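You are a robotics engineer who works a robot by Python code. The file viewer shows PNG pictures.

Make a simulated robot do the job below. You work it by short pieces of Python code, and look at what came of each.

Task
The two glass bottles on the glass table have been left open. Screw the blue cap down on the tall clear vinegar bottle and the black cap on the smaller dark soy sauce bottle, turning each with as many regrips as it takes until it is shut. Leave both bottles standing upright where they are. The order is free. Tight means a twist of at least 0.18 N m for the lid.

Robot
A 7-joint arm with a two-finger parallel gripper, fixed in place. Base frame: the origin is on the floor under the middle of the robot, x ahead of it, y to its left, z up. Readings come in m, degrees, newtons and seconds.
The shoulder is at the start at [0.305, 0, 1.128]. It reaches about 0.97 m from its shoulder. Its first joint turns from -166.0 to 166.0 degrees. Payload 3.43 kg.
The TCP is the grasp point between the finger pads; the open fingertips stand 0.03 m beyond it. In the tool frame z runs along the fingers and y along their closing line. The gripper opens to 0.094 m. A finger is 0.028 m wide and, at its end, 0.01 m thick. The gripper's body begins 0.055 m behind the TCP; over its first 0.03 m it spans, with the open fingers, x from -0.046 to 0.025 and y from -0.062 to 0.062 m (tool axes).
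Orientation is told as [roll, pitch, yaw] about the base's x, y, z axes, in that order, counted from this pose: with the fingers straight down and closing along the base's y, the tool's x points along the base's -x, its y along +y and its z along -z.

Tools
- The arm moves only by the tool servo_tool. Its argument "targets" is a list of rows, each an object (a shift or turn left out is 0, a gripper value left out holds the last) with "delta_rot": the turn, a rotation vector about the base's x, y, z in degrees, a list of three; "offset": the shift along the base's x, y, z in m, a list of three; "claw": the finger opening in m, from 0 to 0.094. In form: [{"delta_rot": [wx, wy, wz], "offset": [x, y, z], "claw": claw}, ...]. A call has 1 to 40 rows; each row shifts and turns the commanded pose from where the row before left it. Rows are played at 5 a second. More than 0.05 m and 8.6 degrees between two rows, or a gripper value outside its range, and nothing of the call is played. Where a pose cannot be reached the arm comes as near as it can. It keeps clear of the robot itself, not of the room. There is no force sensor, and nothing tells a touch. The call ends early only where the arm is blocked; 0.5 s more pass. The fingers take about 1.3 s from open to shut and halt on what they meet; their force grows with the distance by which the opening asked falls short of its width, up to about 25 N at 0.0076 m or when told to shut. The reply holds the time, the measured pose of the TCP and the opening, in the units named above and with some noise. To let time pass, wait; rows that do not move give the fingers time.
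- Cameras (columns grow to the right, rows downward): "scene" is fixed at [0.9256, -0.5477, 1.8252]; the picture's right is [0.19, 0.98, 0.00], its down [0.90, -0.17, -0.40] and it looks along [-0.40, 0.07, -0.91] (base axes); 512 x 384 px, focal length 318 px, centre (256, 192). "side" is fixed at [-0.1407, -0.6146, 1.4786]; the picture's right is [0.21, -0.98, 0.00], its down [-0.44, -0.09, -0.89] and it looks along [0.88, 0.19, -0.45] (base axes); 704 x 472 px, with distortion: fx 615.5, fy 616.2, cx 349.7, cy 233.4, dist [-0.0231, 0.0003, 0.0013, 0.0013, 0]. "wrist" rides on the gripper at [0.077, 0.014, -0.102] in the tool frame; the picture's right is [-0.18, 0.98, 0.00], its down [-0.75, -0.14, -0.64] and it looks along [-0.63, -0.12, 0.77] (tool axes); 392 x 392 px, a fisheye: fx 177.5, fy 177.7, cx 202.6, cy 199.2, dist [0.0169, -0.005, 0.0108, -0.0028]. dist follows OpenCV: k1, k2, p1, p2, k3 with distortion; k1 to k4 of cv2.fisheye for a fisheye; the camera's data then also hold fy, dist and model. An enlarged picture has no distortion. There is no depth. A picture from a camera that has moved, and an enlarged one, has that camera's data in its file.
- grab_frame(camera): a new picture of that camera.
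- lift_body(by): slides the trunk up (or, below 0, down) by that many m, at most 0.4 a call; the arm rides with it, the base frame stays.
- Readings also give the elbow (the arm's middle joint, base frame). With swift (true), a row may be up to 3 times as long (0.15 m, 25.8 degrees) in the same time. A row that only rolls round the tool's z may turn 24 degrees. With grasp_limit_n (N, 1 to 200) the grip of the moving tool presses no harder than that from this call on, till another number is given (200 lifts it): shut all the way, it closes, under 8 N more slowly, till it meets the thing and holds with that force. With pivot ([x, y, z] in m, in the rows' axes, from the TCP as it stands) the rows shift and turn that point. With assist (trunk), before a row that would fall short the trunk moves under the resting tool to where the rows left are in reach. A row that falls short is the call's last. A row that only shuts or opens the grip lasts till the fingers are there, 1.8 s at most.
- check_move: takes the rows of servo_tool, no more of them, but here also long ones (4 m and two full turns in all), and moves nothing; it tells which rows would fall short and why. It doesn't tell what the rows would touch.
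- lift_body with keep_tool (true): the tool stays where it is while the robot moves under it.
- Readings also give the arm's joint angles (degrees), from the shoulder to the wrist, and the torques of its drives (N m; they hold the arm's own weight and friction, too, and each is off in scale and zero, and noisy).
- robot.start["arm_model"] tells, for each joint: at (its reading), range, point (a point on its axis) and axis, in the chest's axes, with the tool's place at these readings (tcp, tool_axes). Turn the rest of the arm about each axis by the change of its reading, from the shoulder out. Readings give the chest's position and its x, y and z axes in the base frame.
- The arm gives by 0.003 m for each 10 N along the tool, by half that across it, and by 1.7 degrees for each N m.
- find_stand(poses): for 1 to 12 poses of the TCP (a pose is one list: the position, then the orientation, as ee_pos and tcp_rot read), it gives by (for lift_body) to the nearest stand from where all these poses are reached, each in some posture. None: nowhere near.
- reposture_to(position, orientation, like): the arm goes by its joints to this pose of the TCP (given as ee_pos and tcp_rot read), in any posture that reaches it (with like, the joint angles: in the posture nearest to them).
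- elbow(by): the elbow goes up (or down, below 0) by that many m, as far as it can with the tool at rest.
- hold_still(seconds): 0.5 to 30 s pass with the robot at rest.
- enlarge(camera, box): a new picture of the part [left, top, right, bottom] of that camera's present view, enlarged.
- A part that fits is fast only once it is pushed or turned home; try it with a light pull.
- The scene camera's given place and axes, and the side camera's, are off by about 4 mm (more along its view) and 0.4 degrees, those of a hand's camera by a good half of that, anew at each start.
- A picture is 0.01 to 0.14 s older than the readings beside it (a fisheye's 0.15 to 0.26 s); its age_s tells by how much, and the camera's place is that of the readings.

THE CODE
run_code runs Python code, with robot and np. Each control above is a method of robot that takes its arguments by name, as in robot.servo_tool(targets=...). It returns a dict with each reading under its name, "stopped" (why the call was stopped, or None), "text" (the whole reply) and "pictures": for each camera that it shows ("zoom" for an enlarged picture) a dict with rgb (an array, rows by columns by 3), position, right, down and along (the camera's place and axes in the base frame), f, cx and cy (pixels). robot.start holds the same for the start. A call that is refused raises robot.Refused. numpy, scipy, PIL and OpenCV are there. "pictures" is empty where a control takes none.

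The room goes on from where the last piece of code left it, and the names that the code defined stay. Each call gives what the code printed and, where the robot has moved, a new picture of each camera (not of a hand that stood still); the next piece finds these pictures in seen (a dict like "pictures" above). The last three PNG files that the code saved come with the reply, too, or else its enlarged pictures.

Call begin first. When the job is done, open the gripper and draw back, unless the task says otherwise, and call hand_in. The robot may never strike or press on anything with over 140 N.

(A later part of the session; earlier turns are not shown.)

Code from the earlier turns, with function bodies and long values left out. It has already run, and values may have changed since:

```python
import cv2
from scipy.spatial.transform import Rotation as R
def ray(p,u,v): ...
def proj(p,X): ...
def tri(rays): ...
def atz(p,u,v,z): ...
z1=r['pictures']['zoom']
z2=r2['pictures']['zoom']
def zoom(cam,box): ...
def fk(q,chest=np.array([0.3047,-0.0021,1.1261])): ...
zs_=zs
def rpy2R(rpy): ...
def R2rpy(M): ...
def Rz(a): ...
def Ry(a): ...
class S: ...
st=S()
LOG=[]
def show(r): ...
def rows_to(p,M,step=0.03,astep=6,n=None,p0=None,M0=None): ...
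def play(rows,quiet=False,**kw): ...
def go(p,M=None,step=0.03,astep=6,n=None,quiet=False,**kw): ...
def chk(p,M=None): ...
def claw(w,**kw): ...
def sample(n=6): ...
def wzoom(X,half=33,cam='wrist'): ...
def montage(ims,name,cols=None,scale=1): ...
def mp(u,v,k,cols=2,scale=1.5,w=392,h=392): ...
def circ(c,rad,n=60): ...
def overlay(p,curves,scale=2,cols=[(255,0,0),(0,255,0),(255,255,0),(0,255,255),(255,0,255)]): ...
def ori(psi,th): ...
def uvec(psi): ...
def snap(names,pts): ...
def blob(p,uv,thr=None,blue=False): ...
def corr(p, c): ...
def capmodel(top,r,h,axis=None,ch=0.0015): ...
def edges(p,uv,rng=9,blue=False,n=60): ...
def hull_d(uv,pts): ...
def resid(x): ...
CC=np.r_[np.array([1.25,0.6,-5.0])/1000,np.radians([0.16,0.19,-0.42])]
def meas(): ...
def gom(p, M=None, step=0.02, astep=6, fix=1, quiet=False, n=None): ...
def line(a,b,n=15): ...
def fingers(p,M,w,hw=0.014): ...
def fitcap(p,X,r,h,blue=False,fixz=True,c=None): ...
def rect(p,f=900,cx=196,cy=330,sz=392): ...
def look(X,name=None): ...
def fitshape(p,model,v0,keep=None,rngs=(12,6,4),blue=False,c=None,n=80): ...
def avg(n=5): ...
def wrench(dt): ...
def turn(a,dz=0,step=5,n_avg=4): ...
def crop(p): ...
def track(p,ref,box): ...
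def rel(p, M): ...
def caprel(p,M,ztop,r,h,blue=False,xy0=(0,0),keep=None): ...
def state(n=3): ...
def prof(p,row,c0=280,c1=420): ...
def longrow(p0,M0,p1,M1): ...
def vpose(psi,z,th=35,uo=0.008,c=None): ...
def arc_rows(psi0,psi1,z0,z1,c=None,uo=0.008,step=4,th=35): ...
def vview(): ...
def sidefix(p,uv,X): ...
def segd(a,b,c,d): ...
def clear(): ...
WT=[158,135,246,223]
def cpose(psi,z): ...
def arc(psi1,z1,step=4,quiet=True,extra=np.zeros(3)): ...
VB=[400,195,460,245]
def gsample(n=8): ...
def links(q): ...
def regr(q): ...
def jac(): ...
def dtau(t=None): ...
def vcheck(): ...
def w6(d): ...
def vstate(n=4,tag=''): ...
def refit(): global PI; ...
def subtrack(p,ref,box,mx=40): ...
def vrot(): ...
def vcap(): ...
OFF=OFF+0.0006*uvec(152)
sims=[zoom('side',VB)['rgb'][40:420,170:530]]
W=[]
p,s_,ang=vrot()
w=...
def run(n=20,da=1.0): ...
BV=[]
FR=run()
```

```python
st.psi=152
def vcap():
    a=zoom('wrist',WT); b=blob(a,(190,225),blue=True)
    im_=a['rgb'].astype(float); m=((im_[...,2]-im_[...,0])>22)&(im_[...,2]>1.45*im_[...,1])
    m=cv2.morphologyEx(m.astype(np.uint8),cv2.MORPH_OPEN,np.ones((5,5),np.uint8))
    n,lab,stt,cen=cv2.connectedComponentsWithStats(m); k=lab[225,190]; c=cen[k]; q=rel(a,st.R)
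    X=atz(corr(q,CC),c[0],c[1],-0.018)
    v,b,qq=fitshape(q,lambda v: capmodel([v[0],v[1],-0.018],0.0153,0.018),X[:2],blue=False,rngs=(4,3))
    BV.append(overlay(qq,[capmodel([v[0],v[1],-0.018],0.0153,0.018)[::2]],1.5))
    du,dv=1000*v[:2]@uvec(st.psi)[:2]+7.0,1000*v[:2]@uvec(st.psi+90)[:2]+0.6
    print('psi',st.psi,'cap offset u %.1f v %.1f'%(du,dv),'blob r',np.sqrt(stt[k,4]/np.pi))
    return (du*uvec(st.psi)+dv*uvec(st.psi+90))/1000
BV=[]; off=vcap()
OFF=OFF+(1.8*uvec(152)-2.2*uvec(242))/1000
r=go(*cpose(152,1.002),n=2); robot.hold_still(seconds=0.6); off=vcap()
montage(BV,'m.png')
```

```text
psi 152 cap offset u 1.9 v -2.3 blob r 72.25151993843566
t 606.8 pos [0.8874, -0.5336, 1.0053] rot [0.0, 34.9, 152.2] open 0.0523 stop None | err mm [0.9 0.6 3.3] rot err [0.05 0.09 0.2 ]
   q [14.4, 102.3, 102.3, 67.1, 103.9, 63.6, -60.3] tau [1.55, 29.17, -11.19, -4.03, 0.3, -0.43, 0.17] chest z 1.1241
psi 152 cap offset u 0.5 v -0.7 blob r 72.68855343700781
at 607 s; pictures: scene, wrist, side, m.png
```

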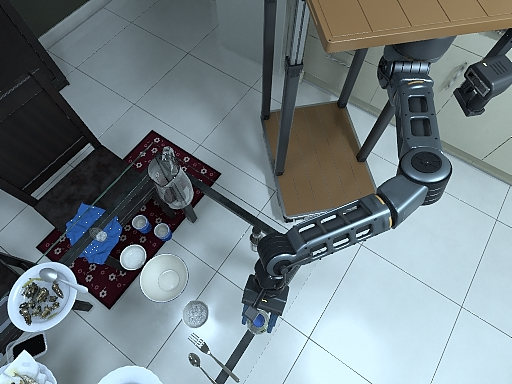

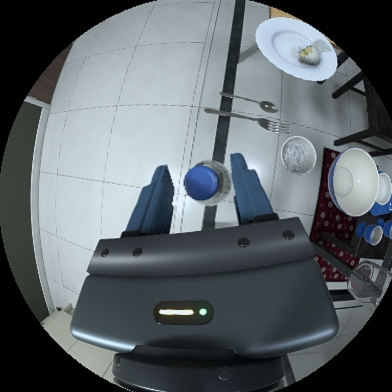

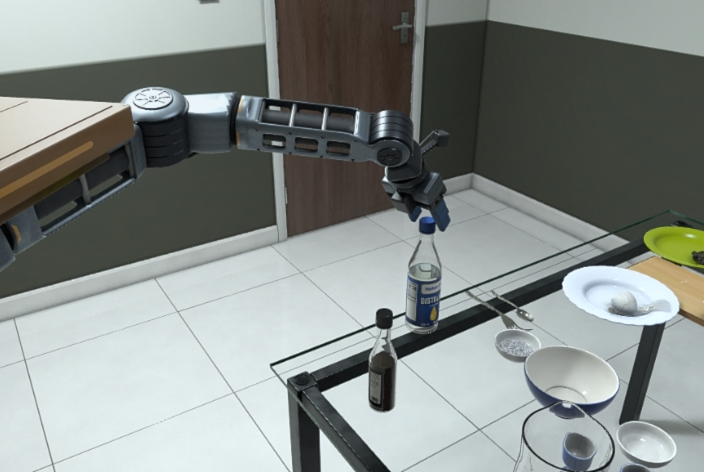

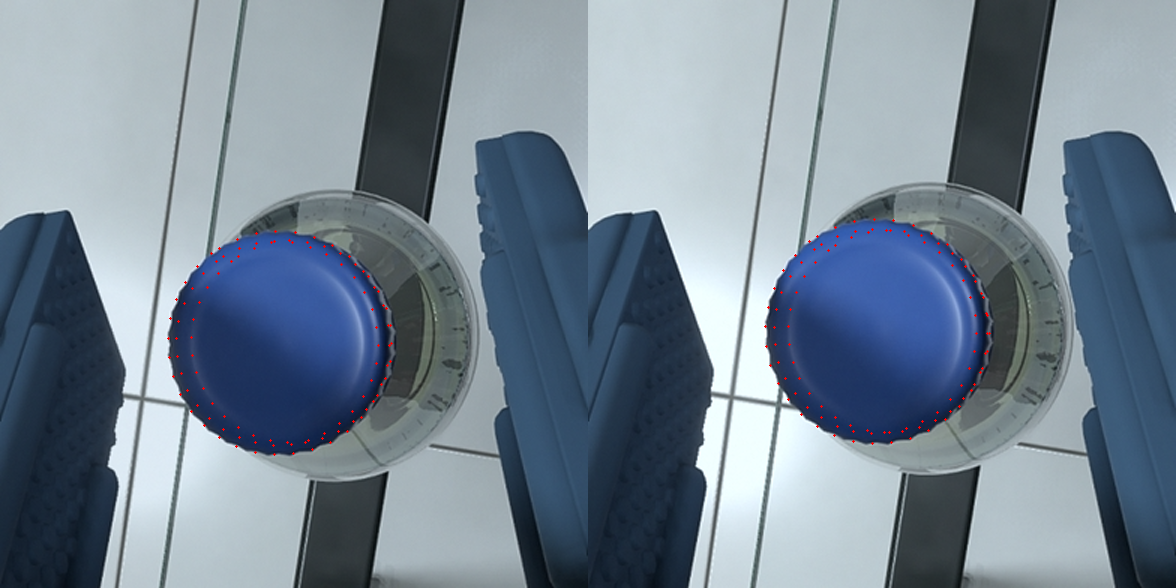

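```python
OFF=OFF+(0.4*uvec(152)-0.4*uvec(242))/1000
r=go(*cpose(152,1.002),n=1,quiet=True)
r=play([{'claw':0.04},{'claw':0.0}],quiet=True); vstate(3,'grip')
g0=zoom('wrist',WT)
sims=[zoom('side',VB)['rgb'][40:420,170:530]]
r=go(st.p+[0,0,-0.017],n=6,quiet=True); w=vstate(2,'press')
print(vrot()[1])
if np.linalg.norm(w[:2])<6:
    LR=run(); print(np.round(LR,3)); print('load mean',LR[3:].mean(0),'se',LR[3:].std(0)/4); print('diff',LR[3:].mean(0)-FR[3:].mean(0))
g1=zoom('wrist',WT)
sims.append(zoom('side',VB)['rgb'][40:420,170:530]); print(vrot()[1])
r=go(st.p+[0,0,0.012],n=4,quiet=True); w=vstate(3,'eased')
montage(sims,'s.png'); montage([g0,g1],'m.png',scale=1.5)
```

```text
grip psi 152 cz 1.0020 z 1.0056 err u,v 0.8 -1.8 rot u,v,z 0.0 -0.3 0.3 open 0.0304 F u,v,z -1.0 0.8 0.3 M u,v,z -0.06 -0.18 0.013 d7/cos 0.021
press psi 152 cz 0.9850 z 1.0052 err u,v 1.3 -2.1 rot u,v,z 0.3 0.9 0.2 open 0.0304 F u,v,z 3.5 -1.8 -31.2 M u,v,z 0.35 1.06 -0.152 d7/cos -0.080
label 12.9 edges -24.8 -26.8 (q 0.53 0.70 0.87) -> turn 19.0 deg
[[613.9     1.005   0.152   1.102   0.984   0.457   0.224 -31.217   0.155   0.763  -0.175   0.054]
 [614.3     1.005   0.155   1.001   0.784   0.755  -0.648 -30.64    0.382   0.605  -0.588   0.31 ]
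 [614.7     1.005   0.072   1.101   0.942  -1.223   0.226 -30.701   0.144   0.173  -0.446   0.335]
 [615.1     1.005   0.071   1.301   0.842   3.663  -0.154 -30.995   0.319   0.758  -0.502   0.262]
 [615.5     1.005   0.155   1.201   0.584   4.868  -0.165 -31.341   0.314   0.996  -0.449   0.213]
 [616.      1.005   0.234   1.102   0.926   3.172  -1.907 -29.688   0.281   0.545  -0.5     0.31 ]
 [616.4     1.004   0.396   1.204   0.709   5.279  -1.433 -31.279   0.442   1.118  -0.501   0.188]
 [616.9     1.005   0.232   1.302   0.825   1.044   0.03  -30.428  -0.088   0.059  -0.137   0.201]
 [617.4     1.005   0.398   1.103   0.609  -1.876  -0.397 -30.419   0.054  -0.255  -0.26    0.225]
 [617.9     1.005   0.398   1.004   0.71   -1.685  -0.988 -31.039   0.168  -0.103  -0.351   0.237]
 [618.4     1.005   0.316   1.103   0.767   2.839  -0.736 -30.257   0.055   0.637  -0.226   0.188]
 [618.9     1.005   0.318   1.102   0.567  -3.027  -0.303 -30.215  -0.052   0.164   0.013   0.03 ]
 [619.4     1.005   0.156   1.101   0.584  -2.206   0.539 -29.362   0.046   0.066  -0.316   0.274]
 [619.8     1.005   0.233   1.103   1.026  -2.02    0.776 -29.515   0.062   0.076  -0.281   0.225]
 [620.3     1.005   0.316   1.203   0.667  -0.787   0.41  -29.757   0.058   0.265  -0.313   0.262]
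 [621.1     1.005   0.154   1.201   0.684   3.238   0.135 -29.897   0.103   1.176  -0.251   0.164]
 [621.5     1.005   0.153   1.101   0.884  -3.125   1.606 -29.977  -0.143  -0.708  -0.274   0.359]
 [621.9     1.005   0.235   1.302   0.625  -1.385   2.171 -30.154  -0.25   -0.388  -0.078   0.237]
 [622.4     1.005   0.316   1.103   0.767   0.506   0.134 -30.78   -0.192   0.298  -0.077   0.213]
 [622.9     1.005   0.315   1.103   0.867  -0.623  -0.841 -30.442   0.135   0.162  -0.454   0.359]]
load mean [618.9294   1.0048   0.2586   1.1551   0.7436   0.4633  -0.0661 -30.3261   0.0772   0.2863  -0.2916   0.2321] se [0.6064 0.     0.0239 0.0211 0.0327 0.6872 0.2465 0.146  0.046  0.1281 0.0385 0.0185]
diff [ 20.3353  -0.0009   0.3402   1.267    0.4334   0.1977   0.139  -30.3555  -0.0324   0.2491  -0.1985   0.2135]
label -14.1 edges -21.0 -22.2 (q 0.97 0.97 0.96) -> turn 3.6 deg
eased psi 132 cz 0.9970 z 1.0052 err u,v -1.5 -0.5 rot u,v,z 0.1 0.2 0.3 open 0.0305 F u,v,z -0.8 -0.4 -4.8 M u,v,z 0.04 -0.31 -0.029 d7/cos 0.009
at 626 s; pictures: scene, wrist, side, s.png, m.png
```

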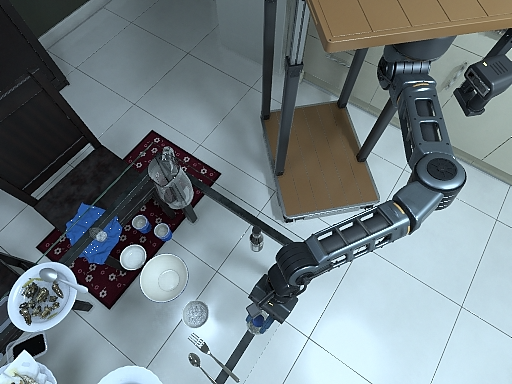

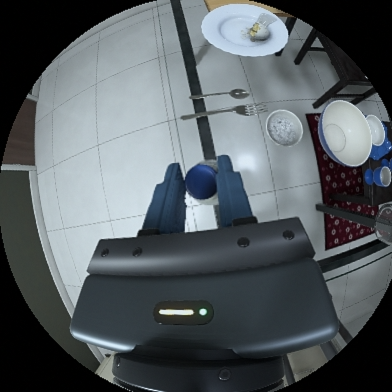

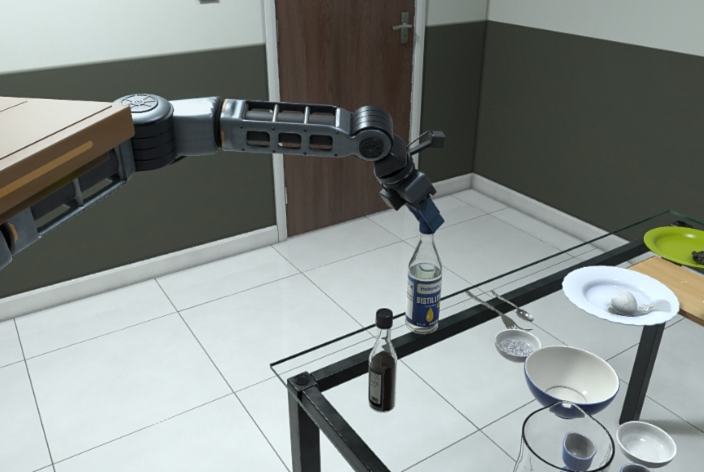

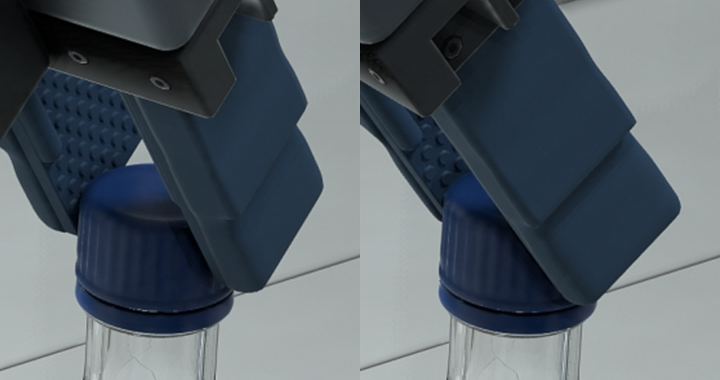

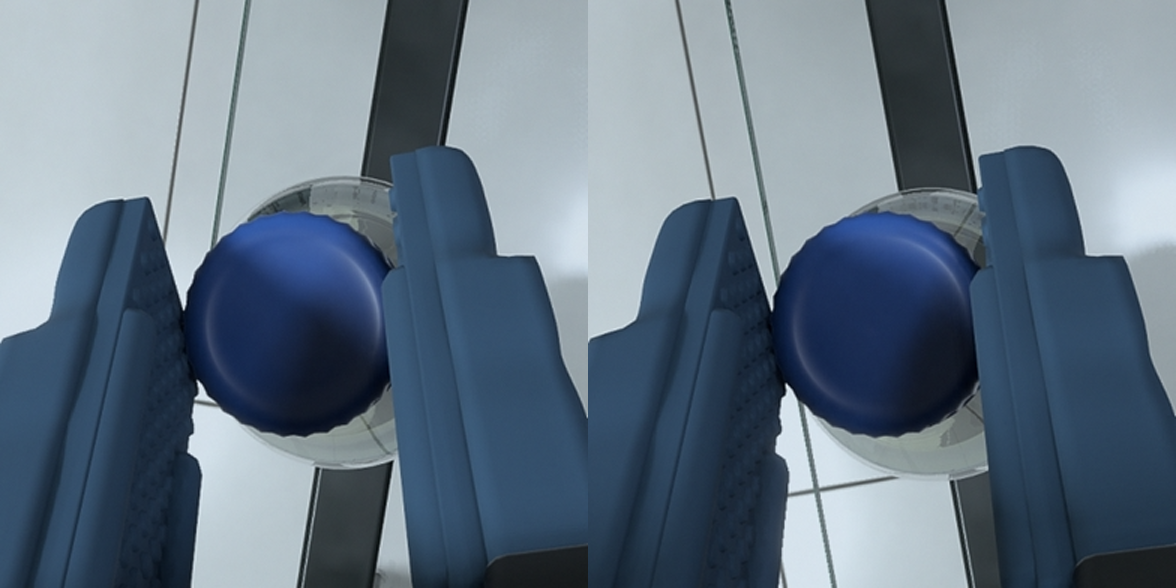

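```python
r=go(st.p+[0,0,0.002],n=1,quiet=True); vstate(2)
r=play([{'claw':0.034},{'claw':0.040},{'claw':0.07}],quiet=True)
r=go(st.p+[0,0,0.04]+0.015*uvec(st.psi),step=0.015,quiet=True)
r=go(st.p+[0,0,0.07]+0.06*uvec(st.psi),step=0.025,quiet=True)
print(chk([0.55,-0.33,1.17],ori(100,0)))
r=go([0.55,-0.33,1.17],ori(100,0))
r=claw(0.094,quiet=True)
robot.hold_still(seconds=3)
fs=robot.grab_frame(camera='side')['pictures']['side']; fc=robot.grab_frame(camera='scene')['pictures']['scene']
print(vrot()[1])
zv=zoom('side',[408,208,448,240]); zk=zoom('side',[364,302,404,334])
montage([zv,zk],'s.png')
f1=zoom('side',[320,200,520,440]); f2=zoom('scene',[180,210,320,350]); f3=zoom('scene',[90,120,250,300])
montage([z1,f1],'m.png'); montage([z2,f2,zs_,f3],'n.png',2)
```

```text
psi 132 cz 0.9990 z 1.0052 err u,v -1.2 -0.9 rot u,v,z -0.1 0.3 0.5 open 0.0305 F u,v,z 0.2 -1.0 -1.9 M u,v,z 0.17 -0.45 -0.070 d7/cos -0.038
every row is in reach
t 633.6 pos [0.5522, -0.3277, 1.1728] rot [-0.2, 0.0, 100.4] open 0.07 stop None | err mm [2.2 2.3 2.8] rot err [ 0.04 -0.2   0.4 ]
   q [-5.7, 113.5, 66.5, 113.6, 58.9, 100.3, -36.1] tau [1.71, 17.97, -10.32, -5.66, -0.02, -0.16, 0.1] chest z 1.1206
label -16.8 edges -22.0 -26.6 (q 0.98 0.94 0.91) -> turn 3.5 deg
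at 637 s; pictures: scene, wrist, side, s.png, m.png, n.png
```

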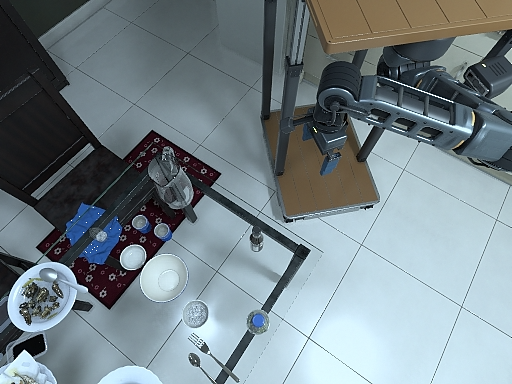

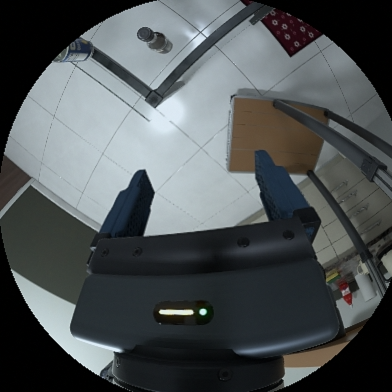

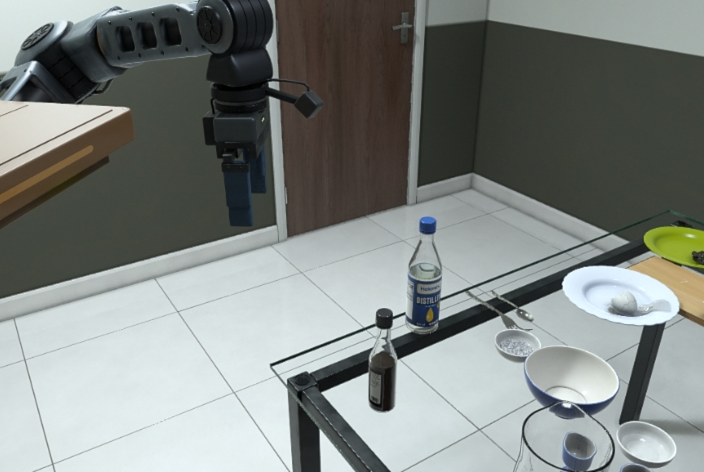

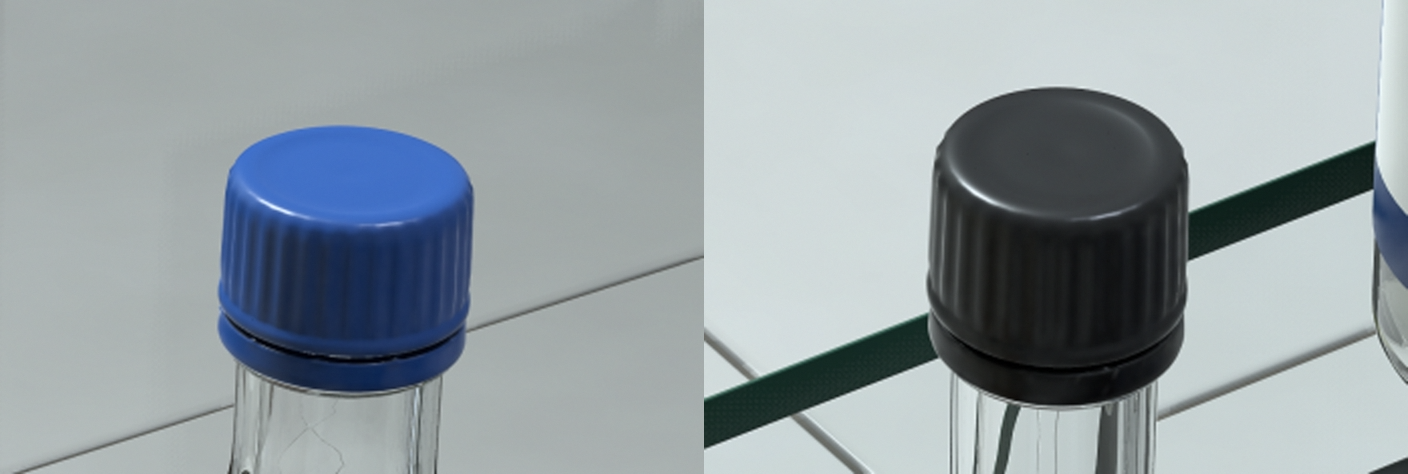

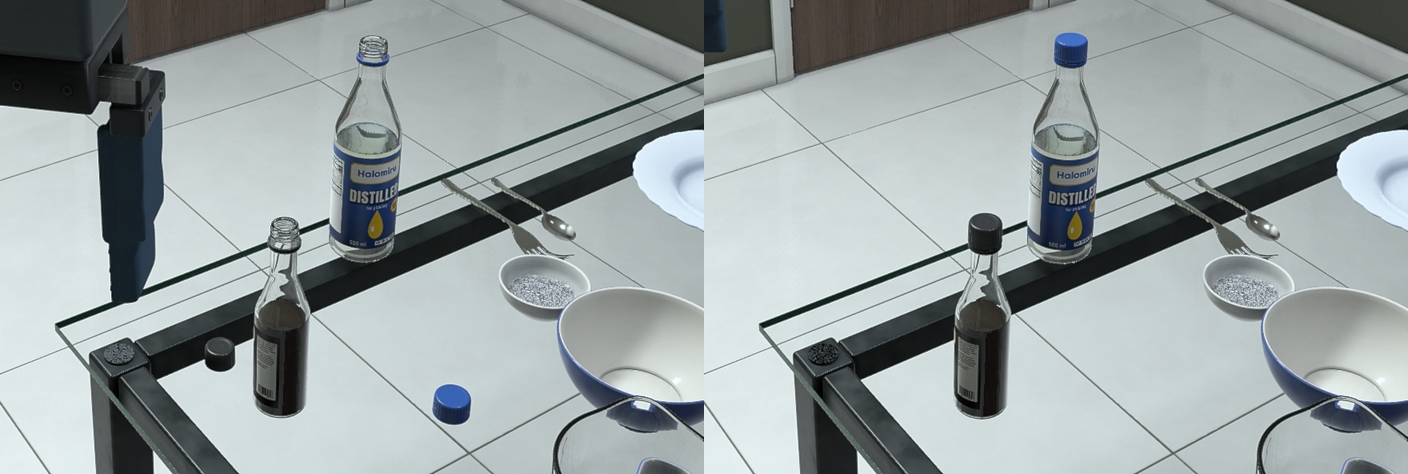

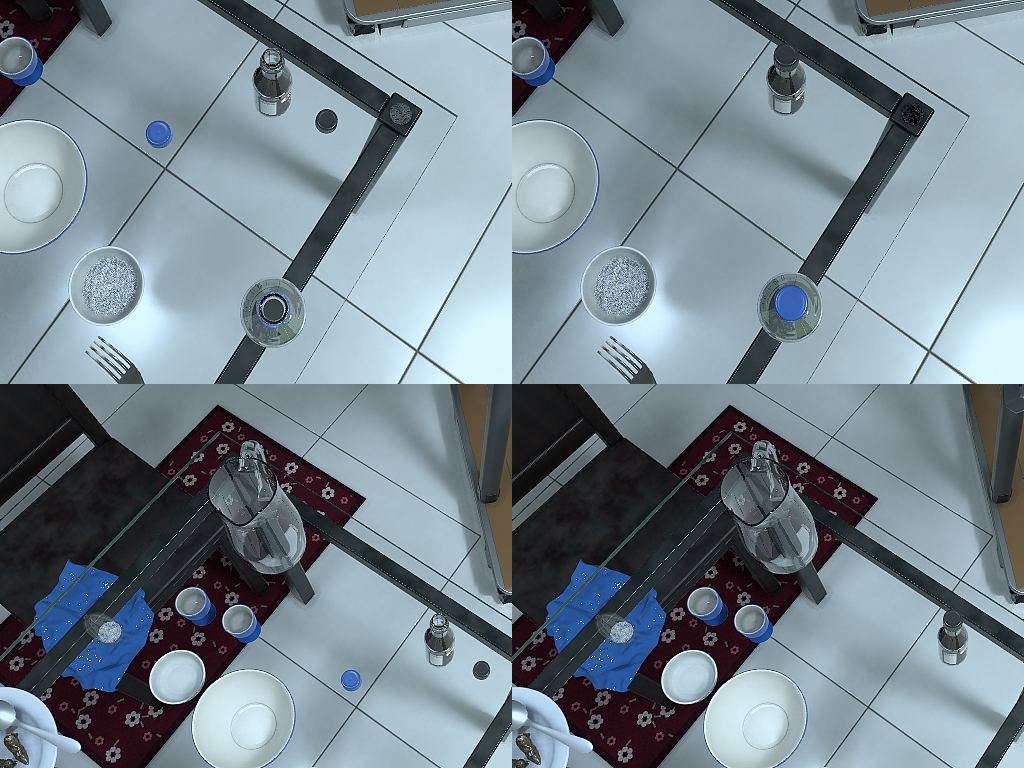

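Request:
hand_in()

```text
Handed in.
```

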